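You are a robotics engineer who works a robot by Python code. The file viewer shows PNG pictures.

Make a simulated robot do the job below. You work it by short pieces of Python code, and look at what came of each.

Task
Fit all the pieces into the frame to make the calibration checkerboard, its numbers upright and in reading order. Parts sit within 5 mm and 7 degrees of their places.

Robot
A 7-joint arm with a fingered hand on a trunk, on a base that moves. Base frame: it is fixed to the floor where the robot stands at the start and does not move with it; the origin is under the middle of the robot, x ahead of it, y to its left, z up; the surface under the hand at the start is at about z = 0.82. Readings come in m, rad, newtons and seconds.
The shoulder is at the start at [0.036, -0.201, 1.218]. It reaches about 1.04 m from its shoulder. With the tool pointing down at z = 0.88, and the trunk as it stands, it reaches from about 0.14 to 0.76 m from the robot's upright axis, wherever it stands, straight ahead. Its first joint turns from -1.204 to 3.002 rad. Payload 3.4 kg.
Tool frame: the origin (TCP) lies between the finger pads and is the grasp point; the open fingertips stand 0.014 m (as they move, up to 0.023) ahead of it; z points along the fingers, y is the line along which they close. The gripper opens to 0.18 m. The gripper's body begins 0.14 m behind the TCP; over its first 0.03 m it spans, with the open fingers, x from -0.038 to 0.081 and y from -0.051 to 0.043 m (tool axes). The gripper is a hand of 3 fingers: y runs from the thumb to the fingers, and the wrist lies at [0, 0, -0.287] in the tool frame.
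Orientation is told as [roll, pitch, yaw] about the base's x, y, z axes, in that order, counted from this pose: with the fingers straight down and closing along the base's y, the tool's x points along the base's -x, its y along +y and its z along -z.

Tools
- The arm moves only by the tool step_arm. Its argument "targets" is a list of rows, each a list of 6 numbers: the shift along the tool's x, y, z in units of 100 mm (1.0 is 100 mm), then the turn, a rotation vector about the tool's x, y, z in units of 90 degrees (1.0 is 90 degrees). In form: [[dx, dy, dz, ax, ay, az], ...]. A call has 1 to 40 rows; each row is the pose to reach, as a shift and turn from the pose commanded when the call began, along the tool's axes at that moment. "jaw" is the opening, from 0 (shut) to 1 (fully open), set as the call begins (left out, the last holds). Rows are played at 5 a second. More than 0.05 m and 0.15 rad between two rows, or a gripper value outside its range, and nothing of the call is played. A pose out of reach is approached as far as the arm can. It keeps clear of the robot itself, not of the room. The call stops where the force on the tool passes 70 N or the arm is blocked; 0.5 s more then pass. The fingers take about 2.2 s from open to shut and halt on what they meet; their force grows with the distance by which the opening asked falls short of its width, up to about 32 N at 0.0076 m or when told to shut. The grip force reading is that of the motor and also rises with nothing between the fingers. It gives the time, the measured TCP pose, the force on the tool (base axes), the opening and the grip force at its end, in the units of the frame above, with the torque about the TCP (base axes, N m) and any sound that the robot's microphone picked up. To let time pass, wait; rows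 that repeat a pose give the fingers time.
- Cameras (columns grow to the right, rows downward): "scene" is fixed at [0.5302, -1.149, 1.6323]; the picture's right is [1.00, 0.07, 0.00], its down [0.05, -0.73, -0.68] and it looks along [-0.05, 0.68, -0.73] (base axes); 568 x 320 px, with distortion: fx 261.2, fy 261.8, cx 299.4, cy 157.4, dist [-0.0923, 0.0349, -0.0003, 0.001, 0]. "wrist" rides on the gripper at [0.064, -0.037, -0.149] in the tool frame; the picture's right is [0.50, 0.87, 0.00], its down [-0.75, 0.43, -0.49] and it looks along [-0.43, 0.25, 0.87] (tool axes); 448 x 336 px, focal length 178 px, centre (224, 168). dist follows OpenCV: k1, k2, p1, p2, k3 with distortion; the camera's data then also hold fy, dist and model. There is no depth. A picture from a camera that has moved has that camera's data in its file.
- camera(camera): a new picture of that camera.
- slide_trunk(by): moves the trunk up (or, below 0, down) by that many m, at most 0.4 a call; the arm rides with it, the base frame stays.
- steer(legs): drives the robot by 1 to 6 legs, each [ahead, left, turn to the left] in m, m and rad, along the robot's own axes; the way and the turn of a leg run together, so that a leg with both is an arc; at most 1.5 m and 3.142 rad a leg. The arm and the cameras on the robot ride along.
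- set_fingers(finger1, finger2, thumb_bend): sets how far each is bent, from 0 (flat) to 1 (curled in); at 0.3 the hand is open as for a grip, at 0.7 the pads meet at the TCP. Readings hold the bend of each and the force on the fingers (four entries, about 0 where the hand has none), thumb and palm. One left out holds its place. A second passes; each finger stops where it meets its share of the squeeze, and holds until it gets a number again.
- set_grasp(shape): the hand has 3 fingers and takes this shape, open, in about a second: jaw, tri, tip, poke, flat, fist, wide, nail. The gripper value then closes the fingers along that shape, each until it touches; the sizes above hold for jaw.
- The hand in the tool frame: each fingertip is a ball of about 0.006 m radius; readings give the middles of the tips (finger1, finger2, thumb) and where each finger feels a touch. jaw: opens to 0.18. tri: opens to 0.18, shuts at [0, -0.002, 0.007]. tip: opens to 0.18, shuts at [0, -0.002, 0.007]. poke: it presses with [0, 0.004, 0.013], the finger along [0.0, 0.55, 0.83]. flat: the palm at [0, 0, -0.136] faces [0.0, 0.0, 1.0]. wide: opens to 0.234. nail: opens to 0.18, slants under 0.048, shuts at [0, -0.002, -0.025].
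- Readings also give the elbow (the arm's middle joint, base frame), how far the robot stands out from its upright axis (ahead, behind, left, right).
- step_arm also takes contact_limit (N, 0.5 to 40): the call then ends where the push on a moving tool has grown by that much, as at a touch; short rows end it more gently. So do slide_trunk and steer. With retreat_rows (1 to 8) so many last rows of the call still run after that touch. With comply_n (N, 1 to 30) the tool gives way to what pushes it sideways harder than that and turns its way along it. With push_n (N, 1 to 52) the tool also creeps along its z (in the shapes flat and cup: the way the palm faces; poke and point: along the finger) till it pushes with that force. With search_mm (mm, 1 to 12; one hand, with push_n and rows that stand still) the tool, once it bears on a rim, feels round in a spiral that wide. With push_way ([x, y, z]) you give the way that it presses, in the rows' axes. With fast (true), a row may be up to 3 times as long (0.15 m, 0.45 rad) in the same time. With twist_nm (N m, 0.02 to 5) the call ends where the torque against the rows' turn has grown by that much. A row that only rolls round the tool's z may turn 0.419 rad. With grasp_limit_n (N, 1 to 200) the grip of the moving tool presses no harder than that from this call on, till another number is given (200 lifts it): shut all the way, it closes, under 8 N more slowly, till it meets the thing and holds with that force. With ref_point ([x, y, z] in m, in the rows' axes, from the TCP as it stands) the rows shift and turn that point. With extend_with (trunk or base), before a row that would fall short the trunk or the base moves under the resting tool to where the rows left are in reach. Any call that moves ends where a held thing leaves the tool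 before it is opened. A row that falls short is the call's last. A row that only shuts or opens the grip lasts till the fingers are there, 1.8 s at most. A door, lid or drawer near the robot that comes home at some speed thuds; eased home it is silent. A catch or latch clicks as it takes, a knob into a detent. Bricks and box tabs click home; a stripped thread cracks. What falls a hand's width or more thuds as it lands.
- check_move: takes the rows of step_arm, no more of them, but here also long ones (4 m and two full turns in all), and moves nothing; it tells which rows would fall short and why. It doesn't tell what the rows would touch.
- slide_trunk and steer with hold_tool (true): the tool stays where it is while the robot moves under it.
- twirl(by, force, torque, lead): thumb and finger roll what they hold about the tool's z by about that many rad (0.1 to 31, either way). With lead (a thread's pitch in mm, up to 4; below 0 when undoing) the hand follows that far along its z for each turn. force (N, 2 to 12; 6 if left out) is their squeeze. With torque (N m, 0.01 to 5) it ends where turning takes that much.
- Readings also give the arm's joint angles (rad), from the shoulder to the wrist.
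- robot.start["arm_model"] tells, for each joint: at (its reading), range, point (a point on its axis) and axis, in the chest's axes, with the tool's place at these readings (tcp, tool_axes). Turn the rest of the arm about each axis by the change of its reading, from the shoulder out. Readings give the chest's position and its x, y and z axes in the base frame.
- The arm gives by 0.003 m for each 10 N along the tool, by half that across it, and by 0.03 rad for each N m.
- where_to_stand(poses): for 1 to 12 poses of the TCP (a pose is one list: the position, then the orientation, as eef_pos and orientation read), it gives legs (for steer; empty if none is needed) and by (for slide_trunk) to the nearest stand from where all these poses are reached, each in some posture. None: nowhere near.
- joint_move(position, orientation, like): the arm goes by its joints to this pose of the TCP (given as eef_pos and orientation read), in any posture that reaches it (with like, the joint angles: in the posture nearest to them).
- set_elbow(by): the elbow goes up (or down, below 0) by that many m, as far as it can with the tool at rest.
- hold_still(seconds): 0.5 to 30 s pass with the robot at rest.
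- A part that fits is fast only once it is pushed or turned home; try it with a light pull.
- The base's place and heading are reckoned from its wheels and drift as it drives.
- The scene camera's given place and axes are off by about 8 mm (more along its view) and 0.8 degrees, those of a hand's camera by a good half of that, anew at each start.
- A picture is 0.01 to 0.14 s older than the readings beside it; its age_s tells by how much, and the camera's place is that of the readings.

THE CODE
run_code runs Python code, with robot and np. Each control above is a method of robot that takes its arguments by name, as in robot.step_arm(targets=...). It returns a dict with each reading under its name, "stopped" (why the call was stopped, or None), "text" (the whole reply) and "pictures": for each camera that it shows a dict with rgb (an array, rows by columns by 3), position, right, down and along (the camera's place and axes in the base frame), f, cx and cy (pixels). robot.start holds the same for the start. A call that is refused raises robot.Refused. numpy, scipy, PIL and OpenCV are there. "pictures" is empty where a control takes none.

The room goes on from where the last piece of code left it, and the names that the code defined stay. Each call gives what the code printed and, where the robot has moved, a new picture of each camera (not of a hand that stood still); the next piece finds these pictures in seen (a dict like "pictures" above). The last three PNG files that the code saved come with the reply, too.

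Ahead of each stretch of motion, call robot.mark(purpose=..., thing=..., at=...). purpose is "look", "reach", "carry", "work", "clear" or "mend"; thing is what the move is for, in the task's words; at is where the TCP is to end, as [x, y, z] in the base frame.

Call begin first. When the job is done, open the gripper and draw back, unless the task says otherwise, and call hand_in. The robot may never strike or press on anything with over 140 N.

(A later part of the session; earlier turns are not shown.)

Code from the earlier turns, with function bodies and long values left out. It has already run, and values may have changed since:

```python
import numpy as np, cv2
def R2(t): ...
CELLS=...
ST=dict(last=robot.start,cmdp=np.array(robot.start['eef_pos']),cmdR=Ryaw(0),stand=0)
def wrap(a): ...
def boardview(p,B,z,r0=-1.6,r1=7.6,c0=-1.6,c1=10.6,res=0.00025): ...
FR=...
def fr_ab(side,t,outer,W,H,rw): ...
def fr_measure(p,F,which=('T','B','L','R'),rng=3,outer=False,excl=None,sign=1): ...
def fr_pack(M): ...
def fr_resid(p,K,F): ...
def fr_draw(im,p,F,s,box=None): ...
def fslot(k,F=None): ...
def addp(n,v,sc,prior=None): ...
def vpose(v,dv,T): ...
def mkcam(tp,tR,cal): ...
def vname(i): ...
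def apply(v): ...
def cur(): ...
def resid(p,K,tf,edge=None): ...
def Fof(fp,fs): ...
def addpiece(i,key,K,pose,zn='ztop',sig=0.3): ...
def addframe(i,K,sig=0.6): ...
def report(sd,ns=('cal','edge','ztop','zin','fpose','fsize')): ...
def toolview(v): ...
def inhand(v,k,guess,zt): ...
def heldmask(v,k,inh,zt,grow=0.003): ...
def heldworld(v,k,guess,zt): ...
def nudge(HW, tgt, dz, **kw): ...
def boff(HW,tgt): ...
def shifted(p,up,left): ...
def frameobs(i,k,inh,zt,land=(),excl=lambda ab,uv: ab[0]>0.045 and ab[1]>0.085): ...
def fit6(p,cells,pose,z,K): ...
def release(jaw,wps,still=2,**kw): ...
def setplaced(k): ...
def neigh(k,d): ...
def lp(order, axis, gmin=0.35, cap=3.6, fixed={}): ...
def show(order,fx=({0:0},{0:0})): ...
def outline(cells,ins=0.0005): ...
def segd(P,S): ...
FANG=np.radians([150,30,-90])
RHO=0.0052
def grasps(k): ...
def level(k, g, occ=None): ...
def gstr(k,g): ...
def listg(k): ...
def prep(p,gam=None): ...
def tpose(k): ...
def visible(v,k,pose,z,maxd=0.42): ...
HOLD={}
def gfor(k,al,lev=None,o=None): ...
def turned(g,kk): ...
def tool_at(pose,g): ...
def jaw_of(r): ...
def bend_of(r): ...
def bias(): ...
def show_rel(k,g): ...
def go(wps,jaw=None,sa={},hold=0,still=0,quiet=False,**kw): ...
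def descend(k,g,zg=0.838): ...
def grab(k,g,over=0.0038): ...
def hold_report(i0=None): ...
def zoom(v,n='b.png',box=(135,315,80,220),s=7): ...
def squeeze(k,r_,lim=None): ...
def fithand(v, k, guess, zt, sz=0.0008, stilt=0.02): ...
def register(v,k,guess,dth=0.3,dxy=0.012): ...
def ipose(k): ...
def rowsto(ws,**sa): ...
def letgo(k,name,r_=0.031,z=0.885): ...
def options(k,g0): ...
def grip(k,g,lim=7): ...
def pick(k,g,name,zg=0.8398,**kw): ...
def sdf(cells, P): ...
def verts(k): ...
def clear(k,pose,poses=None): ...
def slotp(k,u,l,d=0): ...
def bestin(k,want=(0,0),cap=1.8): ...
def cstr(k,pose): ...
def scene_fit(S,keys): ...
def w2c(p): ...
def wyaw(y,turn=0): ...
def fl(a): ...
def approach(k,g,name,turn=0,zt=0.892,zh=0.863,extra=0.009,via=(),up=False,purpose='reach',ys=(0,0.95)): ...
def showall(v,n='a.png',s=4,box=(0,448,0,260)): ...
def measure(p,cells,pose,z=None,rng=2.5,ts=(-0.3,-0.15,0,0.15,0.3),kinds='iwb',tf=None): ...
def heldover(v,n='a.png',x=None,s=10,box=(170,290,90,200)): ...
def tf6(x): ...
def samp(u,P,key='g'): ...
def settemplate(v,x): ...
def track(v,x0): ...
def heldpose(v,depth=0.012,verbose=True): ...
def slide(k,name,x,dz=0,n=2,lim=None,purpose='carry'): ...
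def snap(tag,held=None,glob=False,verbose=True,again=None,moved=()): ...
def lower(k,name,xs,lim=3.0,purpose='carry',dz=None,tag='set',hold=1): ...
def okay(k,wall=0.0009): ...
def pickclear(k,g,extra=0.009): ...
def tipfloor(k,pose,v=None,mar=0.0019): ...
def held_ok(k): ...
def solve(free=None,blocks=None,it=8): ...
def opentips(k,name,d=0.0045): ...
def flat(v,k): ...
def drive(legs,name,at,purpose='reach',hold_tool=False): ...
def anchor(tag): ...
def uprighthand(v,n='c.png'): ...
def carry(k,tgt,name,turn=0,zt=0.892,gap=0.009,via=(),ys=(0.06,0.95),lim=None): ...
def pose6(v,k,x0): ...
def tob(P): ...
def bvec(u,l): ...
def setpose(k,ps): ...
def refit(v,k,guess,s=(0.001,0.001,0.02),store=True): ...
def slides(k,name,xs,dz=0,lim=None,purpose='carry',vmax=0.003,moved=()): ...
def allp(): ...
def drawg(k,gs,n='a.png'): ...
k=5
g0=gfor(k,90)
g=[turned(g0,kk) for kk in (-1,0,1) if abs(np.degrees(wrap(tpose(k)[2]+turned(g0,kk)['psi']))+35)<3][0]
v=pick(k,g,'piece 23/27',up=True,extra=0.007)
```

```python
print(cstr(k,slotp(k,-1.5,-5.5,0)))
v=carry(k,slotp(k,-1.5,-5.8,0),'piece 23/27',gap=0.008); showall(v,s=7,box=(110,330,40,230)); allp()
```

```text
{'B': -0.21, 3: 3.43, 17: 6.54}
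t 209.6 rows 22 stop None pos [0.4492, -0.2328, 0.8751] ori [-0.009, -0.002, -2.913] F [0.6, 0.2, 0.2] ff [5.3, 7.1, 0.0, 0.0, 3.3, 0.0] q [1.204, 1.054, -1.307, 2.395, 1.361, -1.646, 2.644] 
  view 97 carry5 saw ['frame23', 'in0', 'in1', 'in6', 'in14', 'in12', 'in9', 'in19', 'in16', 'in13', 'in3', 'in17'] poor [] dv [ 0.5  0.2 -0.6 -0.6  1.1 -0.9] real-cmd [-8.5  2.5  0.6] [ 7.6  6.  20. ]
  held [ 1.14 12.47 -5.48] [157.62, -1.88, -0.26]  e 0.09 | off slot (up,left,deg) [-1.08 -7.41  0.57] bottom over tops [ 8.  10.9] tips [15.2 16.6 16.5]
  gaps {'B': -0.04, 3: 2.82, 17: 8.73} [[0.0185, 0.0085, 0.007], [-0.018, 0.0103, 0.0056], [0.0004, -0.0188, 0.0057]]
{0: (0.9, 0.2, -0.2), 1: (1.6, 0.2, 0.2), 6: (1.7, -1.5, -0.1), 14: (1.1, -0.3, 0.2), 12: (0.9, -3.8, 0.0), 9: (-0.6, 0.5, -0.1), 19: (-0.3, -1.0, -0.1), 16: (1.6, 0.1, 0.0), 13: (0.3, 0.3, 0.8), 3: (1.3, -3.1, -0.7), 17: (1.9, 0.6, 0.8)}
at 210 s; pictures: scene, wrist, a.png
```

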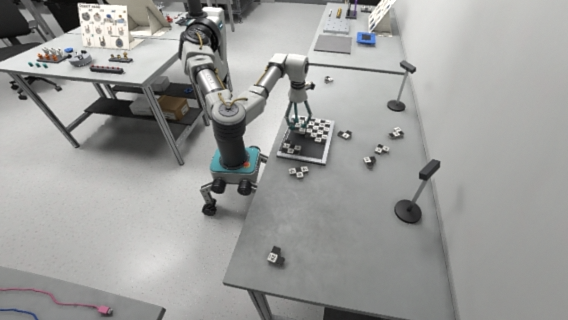

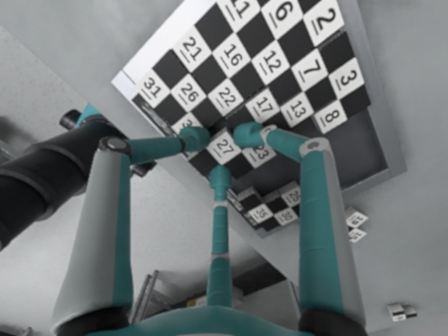

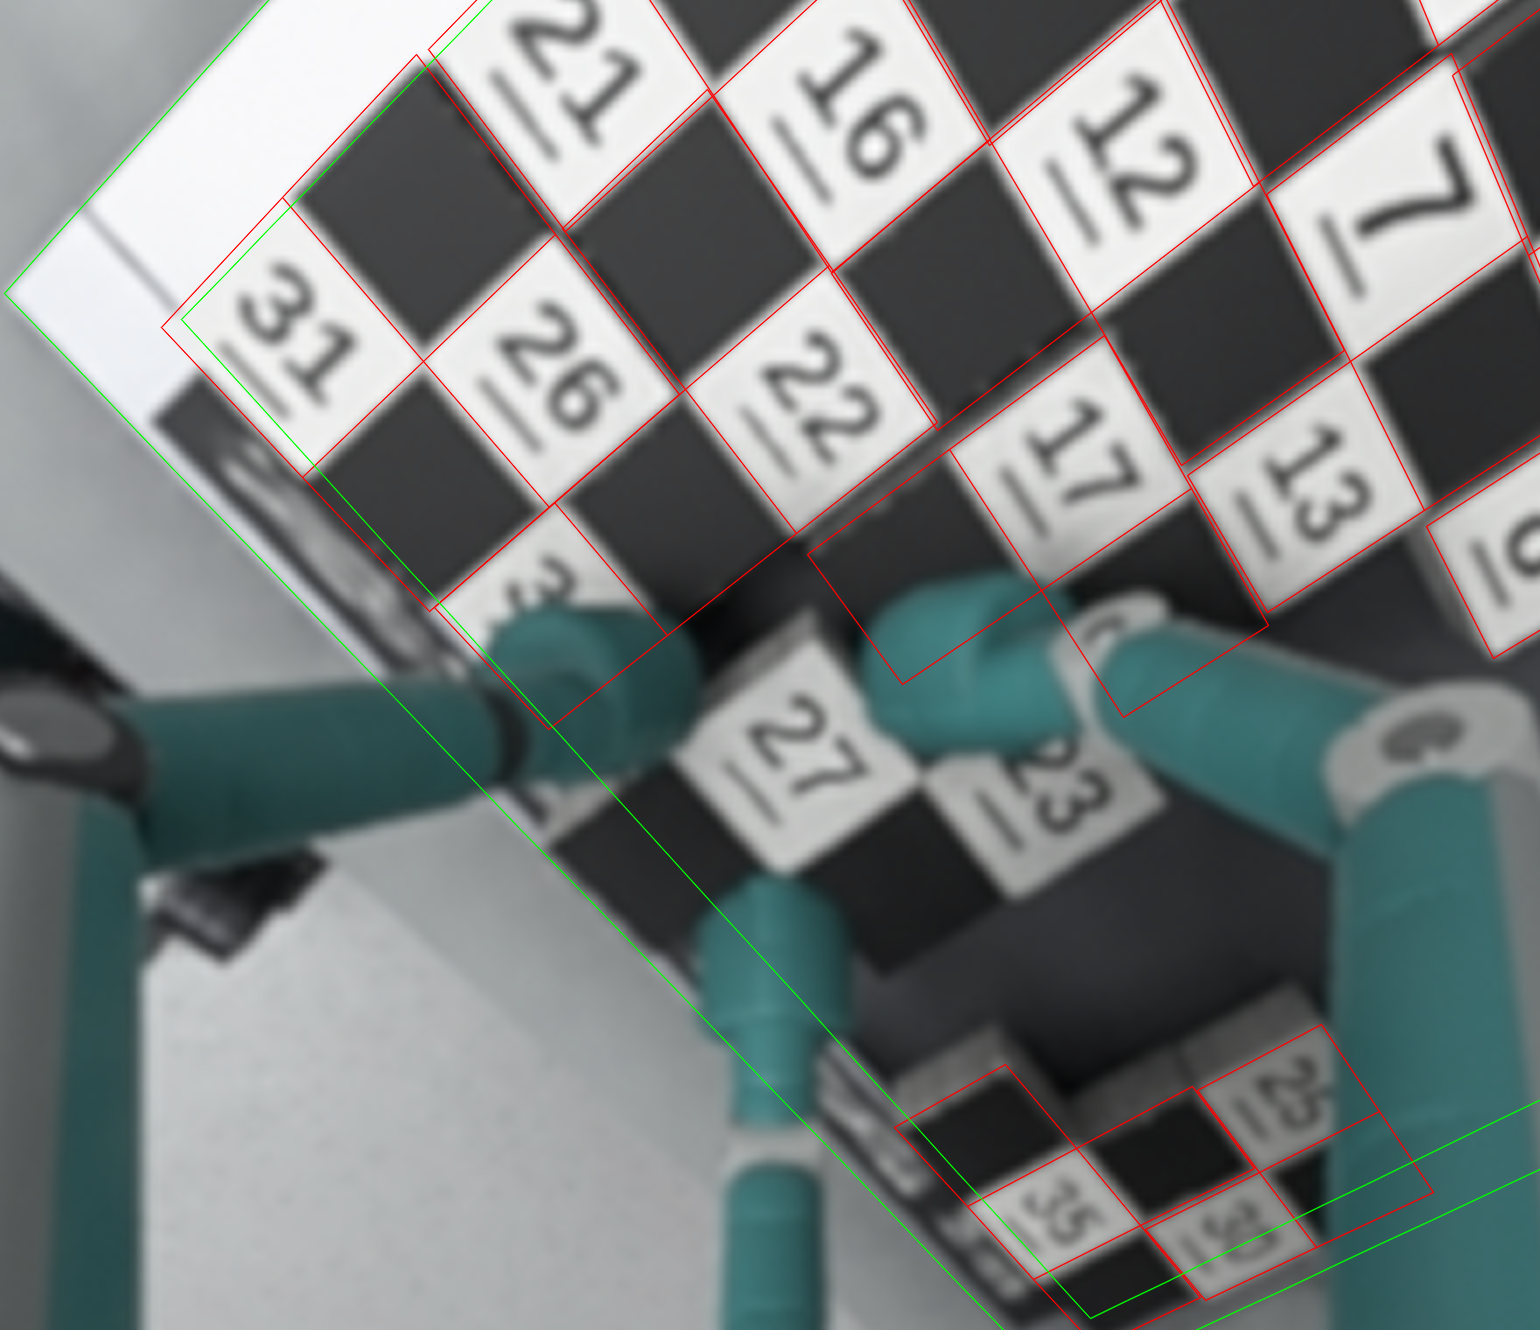

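```python
v=lower(k,'piece 23/27',[(-0.6,-7.0,0),(1.3,2.0,0)],dz=0.0130)
refit(v,3,(1.3,1,0)); allp(); showall(v,s=7,box=(110,330,40,230))
```

```text
t 211.6 rows 8 stop None pos [0.4528, -0.2238, 0.8609] ori [0.0, -0.003, -2.92] F [-0.9, -1.7, 0.5] ff [5.2, 7.4, 0.0, 0.0, 2.6, 0.0] q [1.182, 1.018, -1.326, 2.375, 1.318, -1.646, 2.67] 
  view 98 set5 saw ['frame26', 'in0', 'in1', 'in6', 'in14', 'in12', 'in9', 'in16', 'in13', 'in17'] poor [] dv [-0.3 -0.6 -1.1  1.8  1.2  0.1] real-cmd [-9.2  2.3 -0.6] [ 1.2  5.  23.1]
   now 14 [ 0.94 -0.67  0.51]
   now 9 [0.08 0.18 0.47]
   now 17 [1.98 1.26 0.01]
  held [ 1.14 12.71 -5.13] [157.8, -0.88, -0.55]  e 0.11 | off slot (up,left,deg) [0.94 1.49 0.36] bottom over tops [-5.2 -3.3] tips [1.  2.5 2.2]
  gaps {'B': 2.08, 3: -3.8, 17: 0.7}
refit 3 [ 1.63  1.03 -1.59] n 14 e 0.07 sd [0.1  0.13 0.54]
{0: (0.9, 0.2, -0.2), 1: (1.5, 0.2, -0.0), 6: (1.7, -1.6, -0.0), 14: (0.9, -0.7, 0.5), 12: (0.9, -3.8, 0.0), 9: (0.1, 0.2, 0.5), 19: (-0.3, -1.0, -0.1), 16: (1.6, 0.2, -0.0), 13: (0.3, 0.3, 0.7), 3: (1.6, 1.0, -1.6), 17: (2.0, 1.3, 0.0)}
at 212 s; pictures: scene, wrist, a.png
```

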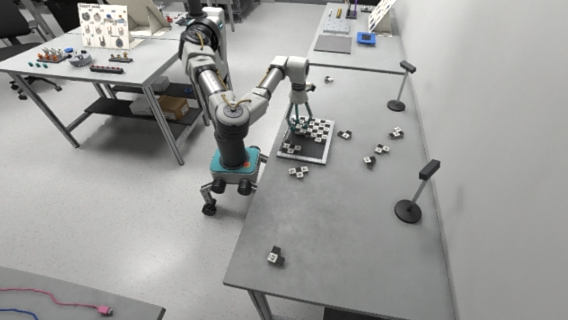

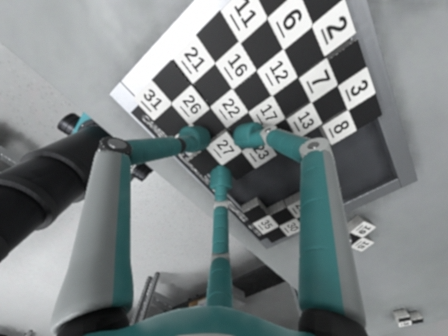

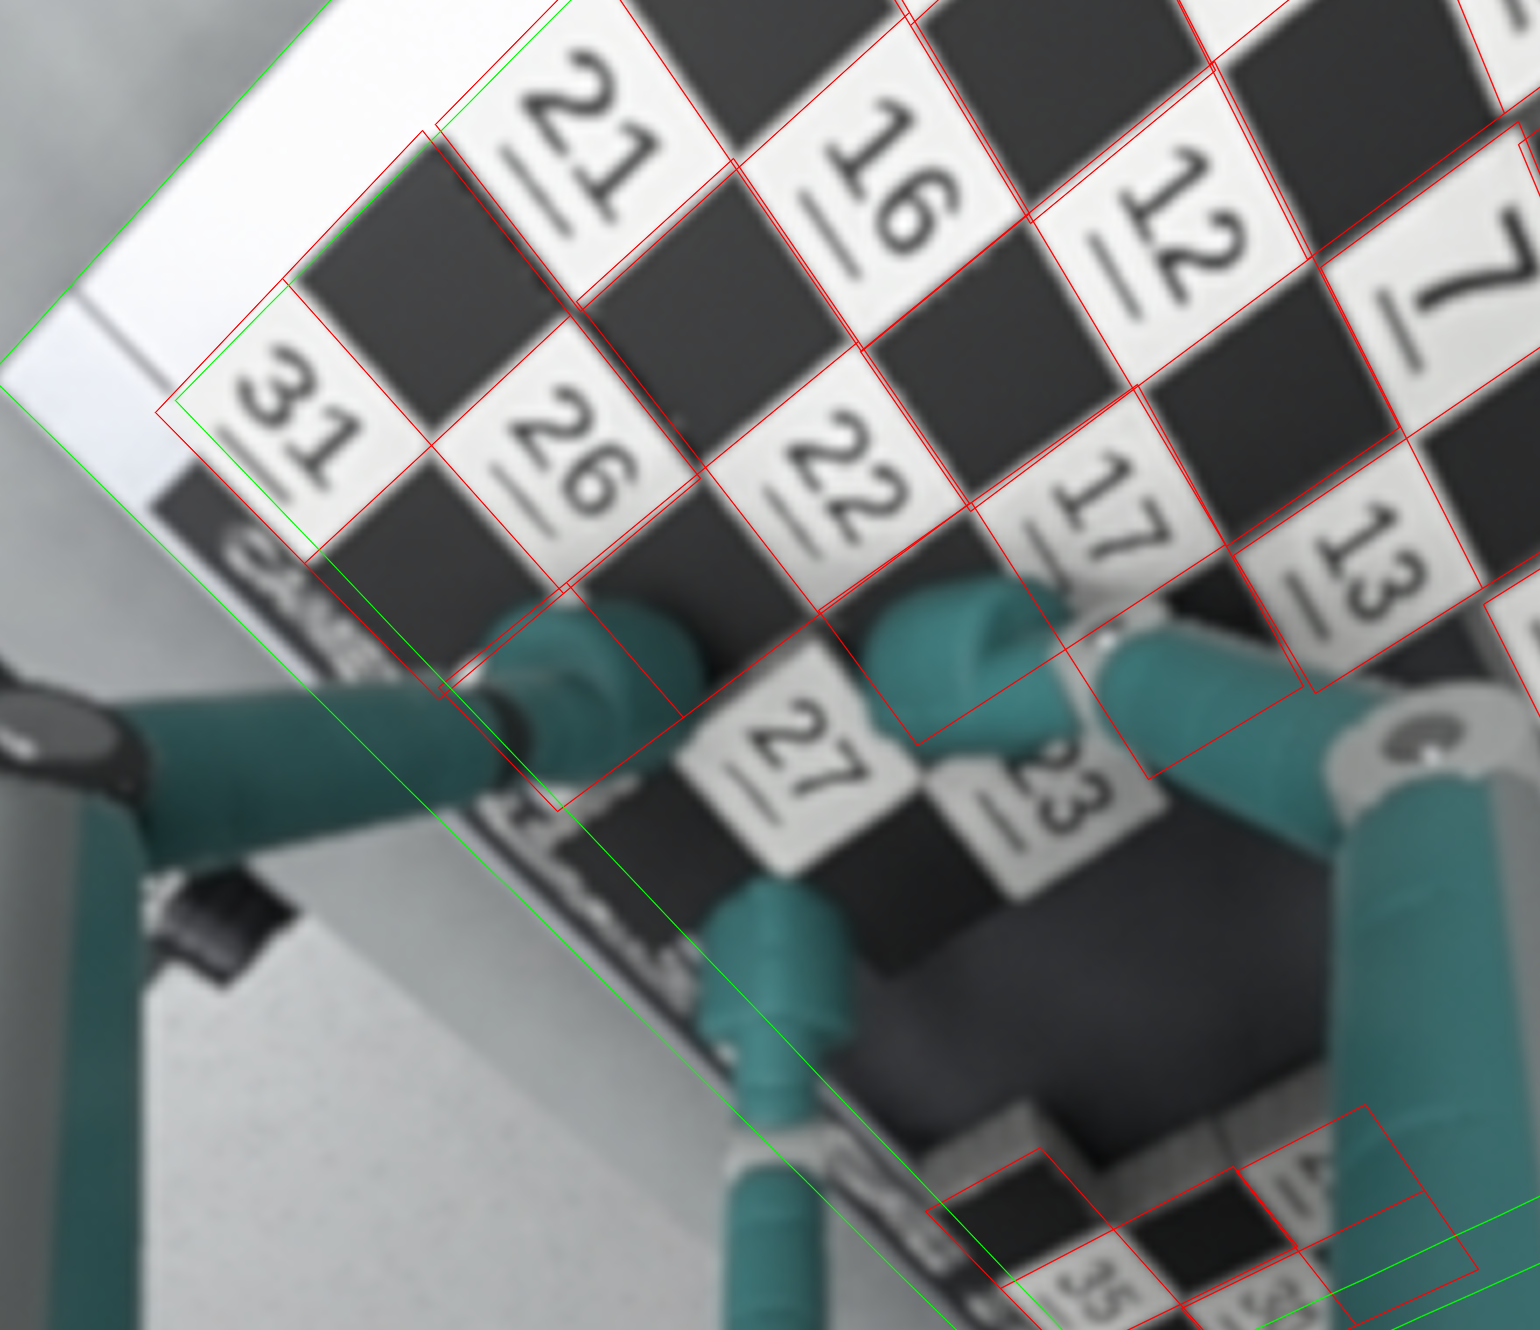

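```python
v=slides(k,'piece 23/27',[(1.6,2.5,0.2)],dz=0.0006,lim=3)
refit(v,3,(1.7,1.5,-1)); allp(); zoom(v)
```

```text
t 212.5 rows 3 stop None pos [0.4539, -0.2238, 0.8602] ori [0.0, -0.003, -2.92] F [-0.8, -2.2, -0.2] ff [4.6, 7.6, 0.0, 0.0, 2.3, 0.1] q [1.183, 1.016, -1.326, 2.374, 1.321, -1.648, 2.669] 
  view 99 slide5 saw ['frame29', 'in0', 'in1', 'in6', 'in14', 'in12', 'in9', 'in16', 'in13', 'in17'] poor [] dv [-0.7 -0.9 -0.2  2.   1.8  0.7] real-cmd [-9.3  1.7 -0.5] [ 1.   5.5 26.6]
  held [ 1.78 12.63 -5.16] [157.72, -1.21, 0.26]  e 0.09 | off slot (up,left,deg) [1.   1.53 0.32] bottom over tops [-4.5 -2.8] tips [1.6 2.7 2.9]
  gaps {'B': 2.15, 3: 0.45, 17: 0.67}
refit 3 [ 1.61  1.06 -1.54] n 14 e 0.07 sd [0.1  0.13 0.53]
{0: (0.9, 0.2, -0.2), 1: (1.5, 0.2, -0.1), 6: (1.7, -1.6, 0.0), 14: (0.9, -0.7, 0.6), 12: (0.9, -3.8, 0.1), 9: (0.1, 0.2, 0.7), 19: (-0.3, -1.0, -0.1), 16: (1.6, 0.2, -0.0), 13: (0.3, 0.3, 0.6), 3: (1.6, 1.1, -1.5), 17: (2.0, 1.3, -0.0)}
at 213 s; pictures: scene, wrist, b.png
```

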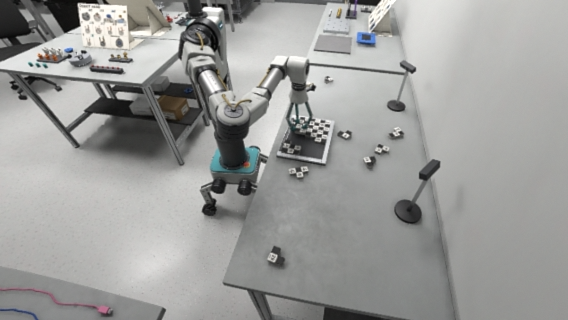

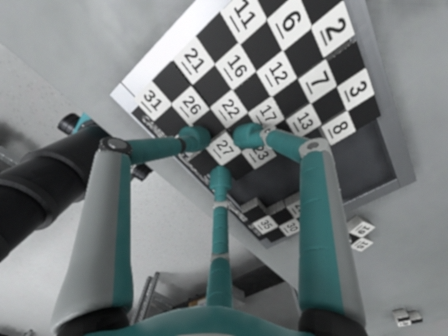

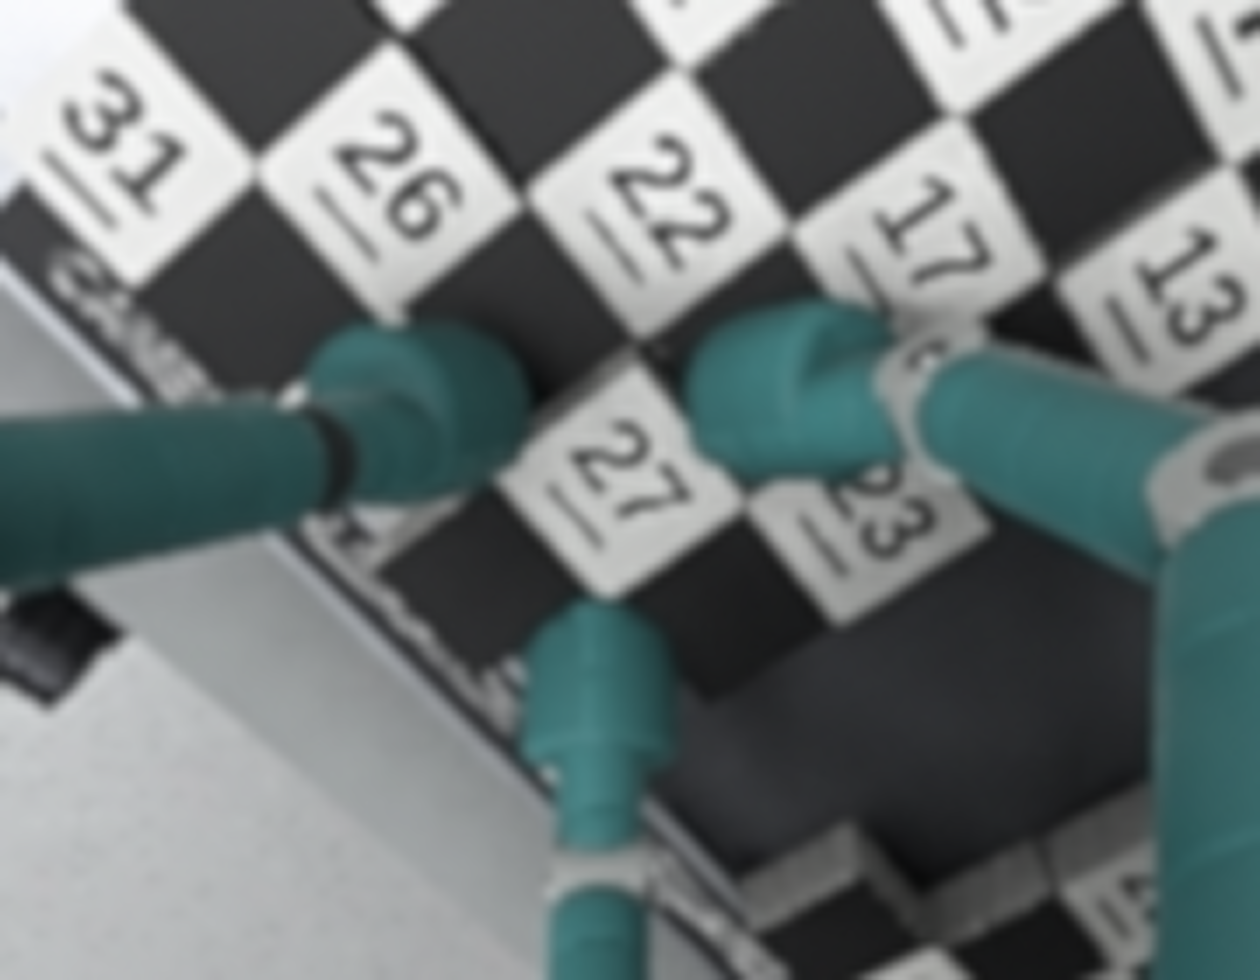

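```python
if okay(k,wall=0.0015): v=opentips(k,'piece 23/27'); print(flat(v,k)); allp(); showall(v,s=7,box=(110,330,40,230))
print(boff(ipose('one'),fslot('one')))
listg(4); options(4,grasps(4)[0]); print(tpose(4))
```

```text
t 213.4 opened [19.6 21.5 18.2] [25.2 27.  25.2] [0.0, 0.0, 0.1, 0.1, 0.1, 0.1] None 
  view 100 after5 saw ['frame30', 'in0', 'in1', 'in6', 'in14', 'in12', 'in9', 'in16', 'in13', 'in5'] poor [('in17', 0.3)] dv [ 0.6 -0.8 -1.2  1.7  1.5  1.6] real-cmd [-9.1  2.9 -0.2] [ 3.2  5.7 17.8]
   now 5 [ 0.05 -0.28  0.4 ]
  before [1.   1.53 0.32] after [ 0.05 -0.28  0.4 ] {'B': 1.17, 3: 1.63, 17: 2.46}
flat 5: dz 0.4 tilt [1.9 0.6] e 0.19/0.13 n 35
{0: (0.9, 0.2, -0.2), 1: (1.5, 0.2, -0.2), 6: (1.7, -1.6, 0.0), 14: (1.0, -0.6, 0.6), 12: (0.9, -3.8, 0.1), 9: (0.0, 0.2, 0.8), 19: (-0.3, -1.0, -0.1), 16: (1.6, 0.3, -0.0), 13: (0.3, 0.3, 0.6), 3: (1.6, 1.1, -1.5), 17: (2.0, 1.3, -0.0), 5: (0.0, -0.3, 0.4)}
[0.51 0.06 0.05]
4 al 30 o [1. 0.] r [24.4 19.6 19.6] ob [0. 5. 5.] cd 20 m 10 q 0.5 lev [1, 2, 0]
4 al 15 o [-12.  -6.] r [11.6 32.8 37.2] ob [15.  5. 15.] cd 8 m 7 q 13.0 lev [1, 2, 2]
4 al 45 o [-12.   6.] r [11.6 37.2 32.8] ob [15. 15.  5.] cd 8 m 7 q 13.0 lev [1, 2, 0]
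 kk -1 pick yaw -93 place yaw -99 turn1 75 turn2 -7
 kk 0 pick yaw 27 place yaw 21 turn1 -165 turn2 -7
 kk 1 pick yaw 147 place yaw 141 turn1 -45 turn2 -7
[ 0.45543405  0.19918959 -0.04548451]
at 213 s; pictures: scene, wrist, a.png
```

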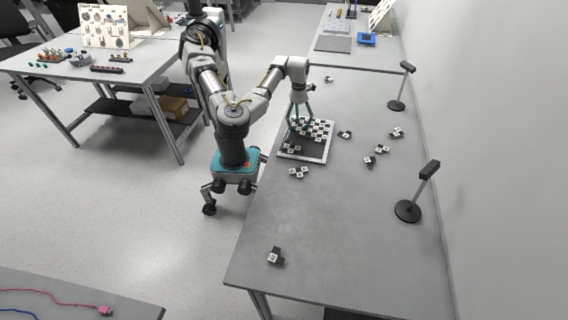

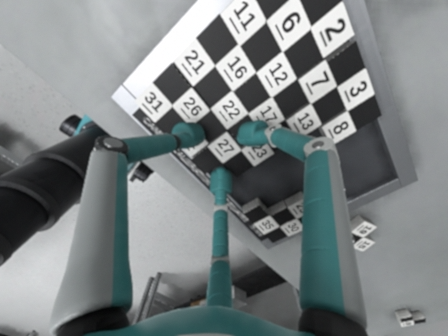

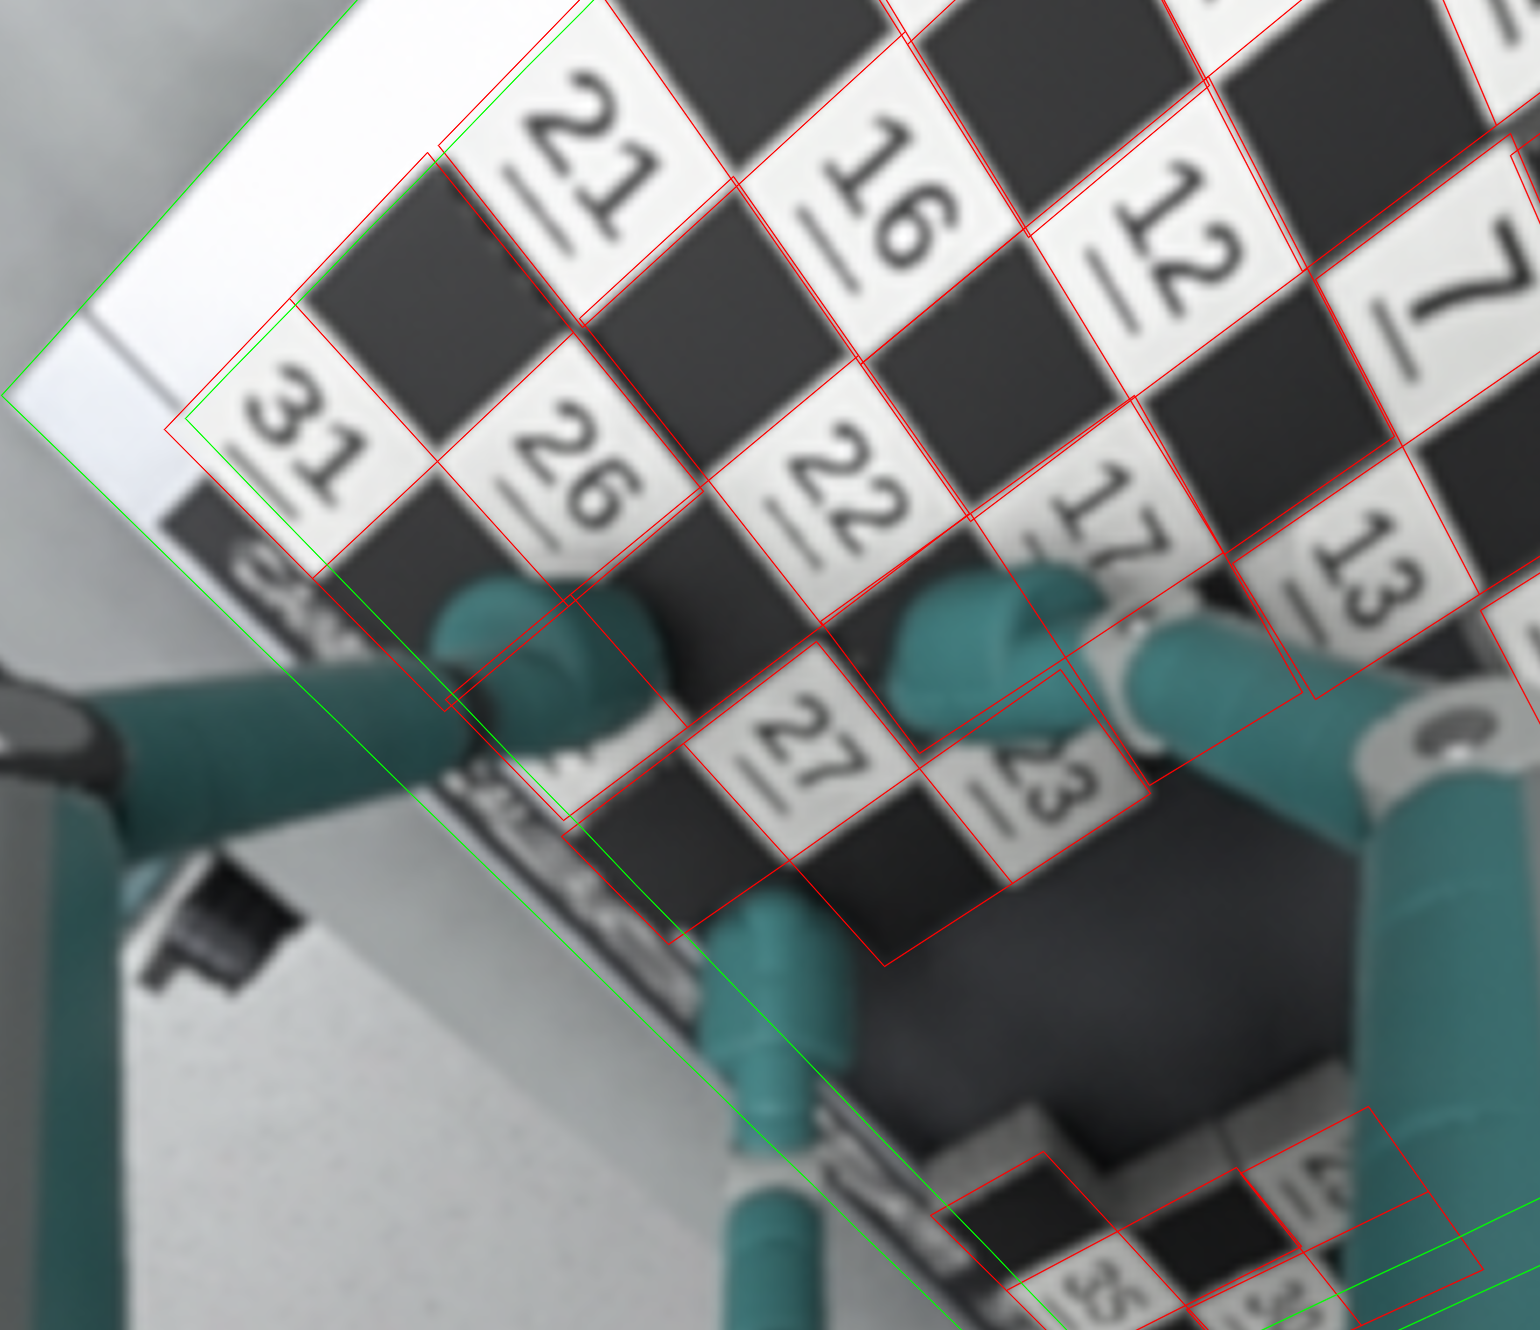

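```python
def fromb(u,l,k0=13): return fslot(k0)[:2]+R2(FR['pose'][2])@np.array([u,l])*1e-3
def tipsb(v): return [tob(v['P']+v['R']@t).tolist() for t in v['tips']]
print(tipsb(v))
rr=0.0165; off=v['R']@np.array([0,-rr,0.0065])
c=ST['cmdp'].copy(); zt_=0.8448-off[2]+bias()[2]
a=w2c(fromb(13.5,-114)-off[:2]); b=w2c(fromb(13.5,-110.5)-off[:2])
for f in ([rr*0.866,rr*0.5],[-rr*0.866,rr*0.5]):
    q=fromb(13.5,-114)-off[:2]+(v['R']@np.r_[f,0.007])[:2]; print({o:round(float(sdf(CELLS[o],((q-ipose(o)[:2])@R2(ipose(o)[2]))[None])[0])*1000,1) for o in (5,9,19,3)})
robot.mark(purpose='mend',thing='piece 23/27',at=fl([b[0],b[1],zt_]))
r=go([(c[0],c[1],c[2]+0.012),(a[0],a[1],c[2]+0.012),(a[0],a[1],zt_),(b[0],b[1],zt_,0)],jaw=jaw_of(rr),blend=0.008,vmax=0.016)
v=snap('push5'); print(tipsb(v)); allp(); showall(v,s=7,box=(110,330,40,230))
```

```text
[[35.7, -62.6, 54.0], [-6.3, -80.7, 53.5], [1.8, -36.0, 53.3]]
{5: 31.9, 9: 41.5, 19: 44.9, 3: 36.6}
{5: 42.5, 9: 13.2, 19: 37.6, 3: 60.7}
t 215.7 rows 9 stop None pos [0.451, -0.2897, 0.8516] ori [-0.001, -0.003, -2.931] F [0.0, 0.3, 0.3] ff [0.1, 0.0, 0.0, 0.1, 0.0, 0.1] q [1.134, 1.178, -1.295, 2.361, 1.318, -1.578, 2.513] 
  view 101 push5 saw ['frame29', 'in6', 'in12', 'in9', 'in19', 'in3', 'in17', 'in5'] poor [('in1', 0.05), ('in13', 0.31)] dv [ 0.1 -0.3 -0.4 -2.4  1.8 -0.6] real-cmd [-8.5  2.7  0.1] [-1.4  5.  15.8]
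   now 9 [-0.7   0.12  0.13]
[[36.2, -128.4, 44.8], [9.1, -138.1, 44.4], [13.9, -109.7, 44.4]]
{0: (0.9, 0.2, -0.2), 1: (1.5, 0.2, -0.2), 6: (1.7, -1.6, 0.0), 14: (1.0, -0.6, 0.6), 12: (0.9, -3.8, 0.1), 9: (-0.7, 0.1, 0.1), 19: (-0.2, -1.0, -0.1), 16: (1.6, 0.3, -0.0), 13: (0.3, 0.3, 0.6), 3: (1.5, 1.1, -1.7), 17: (2.0, 1.3, 0.0), 5: (0.0, -0.2, 0.3)}
at 216 s; pictures: scene, wrist, a.png
```

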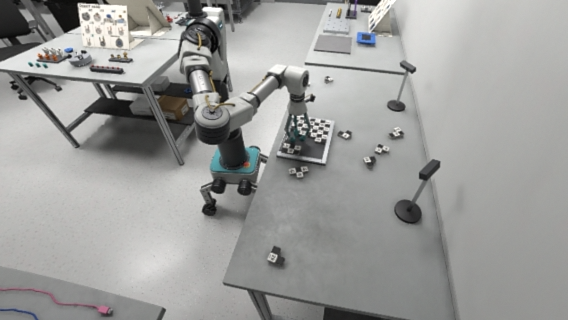

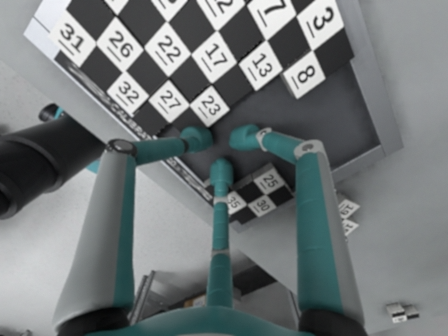

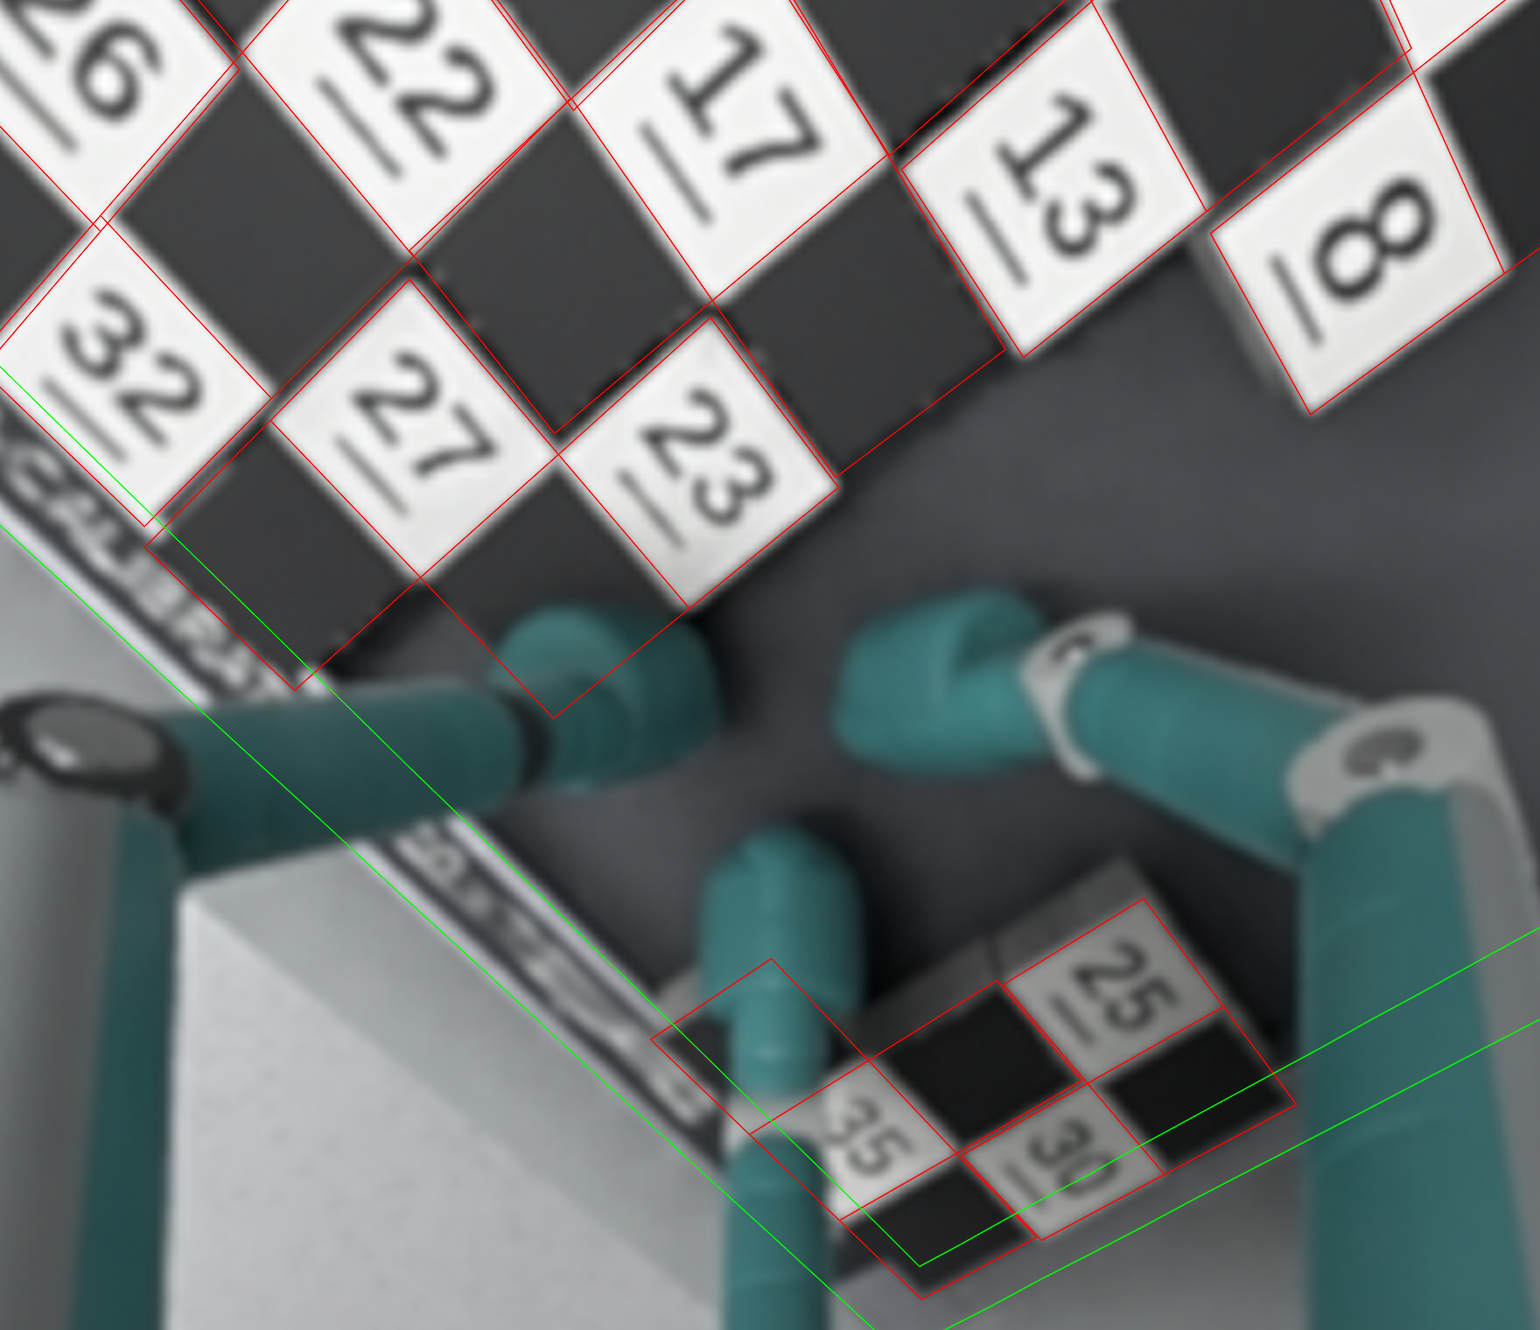

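```python
c=ST['cmdp'].copy(); d=bvec(0.3,5.3)
r=go([(c[0]+d[0],c[1]+d[1],c[2],0)],vmax=0.002,nmin=3,sa=dict(contact_limit=2.5))
v=snap('push5b'); print(tipsb(v)); allp(); bestin(4,(0,0.5))
```

```text
t 216.7 rows 4 stop None pos [0.4535, -0.2853, 0.8513] ori [-0.001, -0.003, -2.931] F [-0.8, -0.4, 0.7] ff [0.1, 0.0, 0.0, 0.0, 0.8, 0.1] q [1.134, 1.166, -1.297, 2.358, 1.316, -1.581, 2.52] 
  view 102 push5b saw ['frame28', 'in1', 'in6', 'in12', 'in9', 'in19', 'in3', 'in17', 'in5'] poor [('in13', 0.3)] dv [-0.4 -0.2 -0.3 -2.1  0.7 -1. ] real-cmd [-8.1  1.1 -0.4] [-1.4  5.5 15.3]
   now 5 [0.04 2.03 0.22]
[[37.2, -124.6, 44.2], [10.1, -134.4, 43.9], [14.9, -107.1, 43.1]]
{0: (0.9, 0.2, -0.2), 1: (1.5, 0.2, -0.2), 6: (1.7, -1.6, 0.0), 14: (1.0, -0.6, 0.6), 12: (0.9, -3.8, 0.1), 9: (-0.7, 0.1, 0.0), 19: (-0.2, -1.0, -0.1), 16: (1.6, 0.3, -0.0), 13: (0.3, 0.3, 0.6), 3: (1.5, 1.1, -1.7), 17: (2.0, 1.3, 0.0), 5: (0.0, 2.0, 0.2)}
  best way in [-0.12  0.91  0.  ] {'B': 1.17, 9: 1.79, 5: 1.17}
at 217 s; pictures: scene, wrist
```

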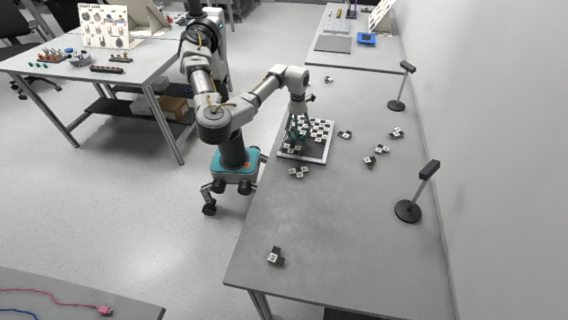

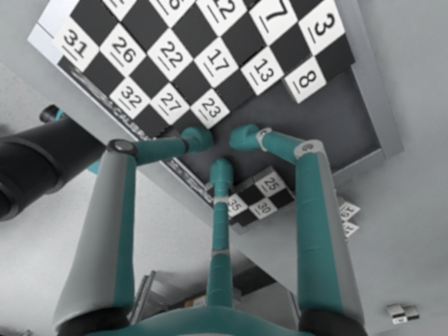

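```python
k=4; g=turned(grasps(k)[0],-1); print(pickclear(k,g),g['rr'])
c=ST['cmdp'].copy(); d=bvec(0,-5)
robot.mark(purpose='clear',thing='piece 23/27',at=fl([c[0]+d[0],c[1]+d[1],0.878]))
r=go([(c[0]+d[0],c[1]+d[1],c[2]+0.008),(c[0]+d[0],c[1]+d[1],0.878,0)],nmin=3,blend=0.005)
v=pick(k,g,'piece 28/33/34',extra=0.007)
if held_ok(k): uprighthand(v)
```

```text
{} [0.0196 0.0196 0.0244]
t 217.8 rows 3 stop None pos [0.4529, -0.288, 0.8789] ori [-0.003, -0.001, -2.931] F [-0.1, 0.2, 0.6] ff [0.0, 0.0, 0.0, 0.1, 0.0, 0.0] q [1.175, 1.182, -1.255, 2.375, 1.384, -1.623, 2.519] 
t 221.1 rows 14 stop None pos [0.4624, 0.1966, 0.8658] ori [0.0, 0.002, -1.63] F [0.0, -0.8, -0.5] ff [0.1, 0.1, 0.1, 0.0, 0.0, 0.0] q [1.368, -0.063, -1.52, 1.716, 1.326, -1.669, 1.817] 
  view 103 hover4 saw [4] poor [] dv [ 0.5 -0.5  1.2 -0.6 -0.2  0.6] real-cmd [-15.5   2.5   3.5] [ 1.6  0.3 15.2]
  tool off grasp pose mm [-1.7  1.3] deg 0.0 z 0.867
t 222.3 rows 4 stop None pos [0.4642, 0.1953, 0.8397] ori [-0.003, 0.005, -1.624] F [0.3, 0.3, -0.5] ff [0.0, 0.0, 0.0, 0.0, 0.1, 0.0] q [1.333, -0.061, -1.555, 1.693, 1.288, -1.634, 1.792] 
  view 104 down4 saw [4] poor [] dv [ 0.8 -0.8  0.5 -0.3  0.3  0.7] real-cmd [-15.6   3.4   3.4] [ 4.   2.8 21.5]
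  tool off grasp pose mm [-0.1  0.9] deg 0.4 z 0.8397
t 223.4 grip 6.5 [4.8, 6.5, 0.0, 0.0, 7.8, 0.1] open 0.0323 tips [[0.0164, 0.0108, 0.006], [-0.0166, 0.0108, 0.0069], [-0.0001, -0.022, 0.0068]] touch [[0.0156, 0.0076, 0.0064], [-0.0144, 0.0084, 0.0068], [0.0003, -0.0175, 0.007]] r [19.6 19.8 22. ] F [0.6, 0.0, -0.3]
  view 105 grip4 saw [] poor [] dv [0. 0. 0. 0. 0. 0.] real-cmd [-16.6   4.4   2.9] [ 4.4  2.5 21.1]
  in hand [0.55 0.71] 91.35 e 0.193 | 6dof [-0.13  0.23 -2.91] [91.39  0.54  0.75] 0.066 zt -4.7 n 41 moved [-0.4  1.5  1.7]
  held [ 0.08  0.39 -3.49] [91.4, 0.06, 0.95] [-0.32] e 0.08 | off slot (up,left,deg) [-44.07 467.59   8.27] bottom over tops [-23.5 -22.6] tips [-18.4 -19.3 -19.2]
at 223 s; pictures: scene, wrist, c.png
```

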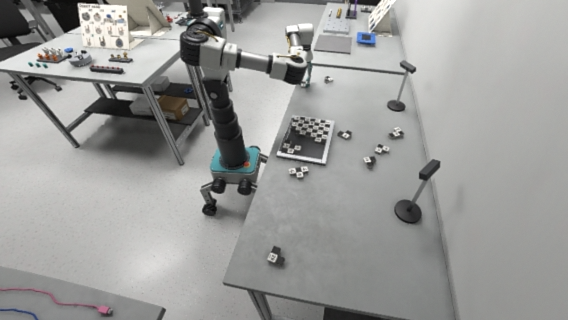

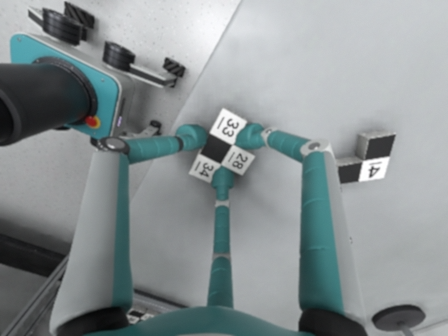

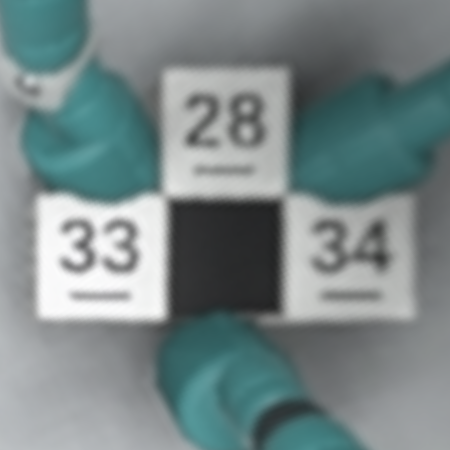

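```python
v=carry(k,slotp(k,-1.8,1.0,0),'piece 28/33/34',gap=0.007); showall(v,s=7,box=(110,330,40,230)); allp()
x_,tr,e=fithand(v,k,HOLD['inh'],HOLD['zt']); print(np.round(x_[[0,1,3]]*1000,2),np.round(np.degrees(x_[[2,4,5]]),2),tr,e)
```

```text
t 226.9 rows 15 stop None pos [0.4281, -0.2706, 0.873] ori [-0.006, 0.001, -1.768] F [0.3, 0.4, -0.2] ff [4.9, 7.0, 0.0, 0.0, 9.6, 0.0] q [1.246, 1.189, -1.374, 2.45, 1.368, -1.583, 1.44] 
  view 106 carry4 saw [10, 15, 'frame31', 'in0', 'in1', 'in14', 'in9', 'in16', 'in13', 'in17', 'in5'] poor [('inone', 0.3)] dv [ 0.3 -1.  -1.  -1.5 -1.2  0.6] real-cmd [-8.2  3.  -0. ] [ 0.1  2.8 22.1]
   now 0 [ 0.94 -0.26  0.38]
  held [ 0.   -0.62 -3.79] [91.5, -0.12, 1.77]  e 0.16 | off slot (up,left,deg) [0.43 0.52 0.16] bottom over tops [8.2 9.8] tips [13.7 12.7 12.3]
  gaps {'B': 1.61, 9: 1.37, 5: 0.71} [[0.0181, 0.0094, 0.0061], [-0.0169, 0.0095, 0.0071], [0.0013, -0.0232, 0.0075]]
{0: (0.9, -0.3, 0.4), 1: (1.5, 0.2, -0.2), 6: (1.7, -1.6, 0.0), 14: (1.0, -0.6, 0.4), 12: (0.9, -3.8, 0.1), 9: (-0.7, 0.1, 0.1), 19: (-0.2, -1.0, -0.1), 16: (1.6, 0.3, -0.0), 13: (0.3, 0.3, 0.6), 3: (1.5, 1.1, -1.7), 17: (2.0, 1.3, 0.0), 5: (0.0, 2.0, 0.4)}
[-0.16 -0.7  -3.43] [91.72  0.27  0.89] [0.23] 0.0848654722390038
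at 227 s; pictures: scene, wrist, a.png
```

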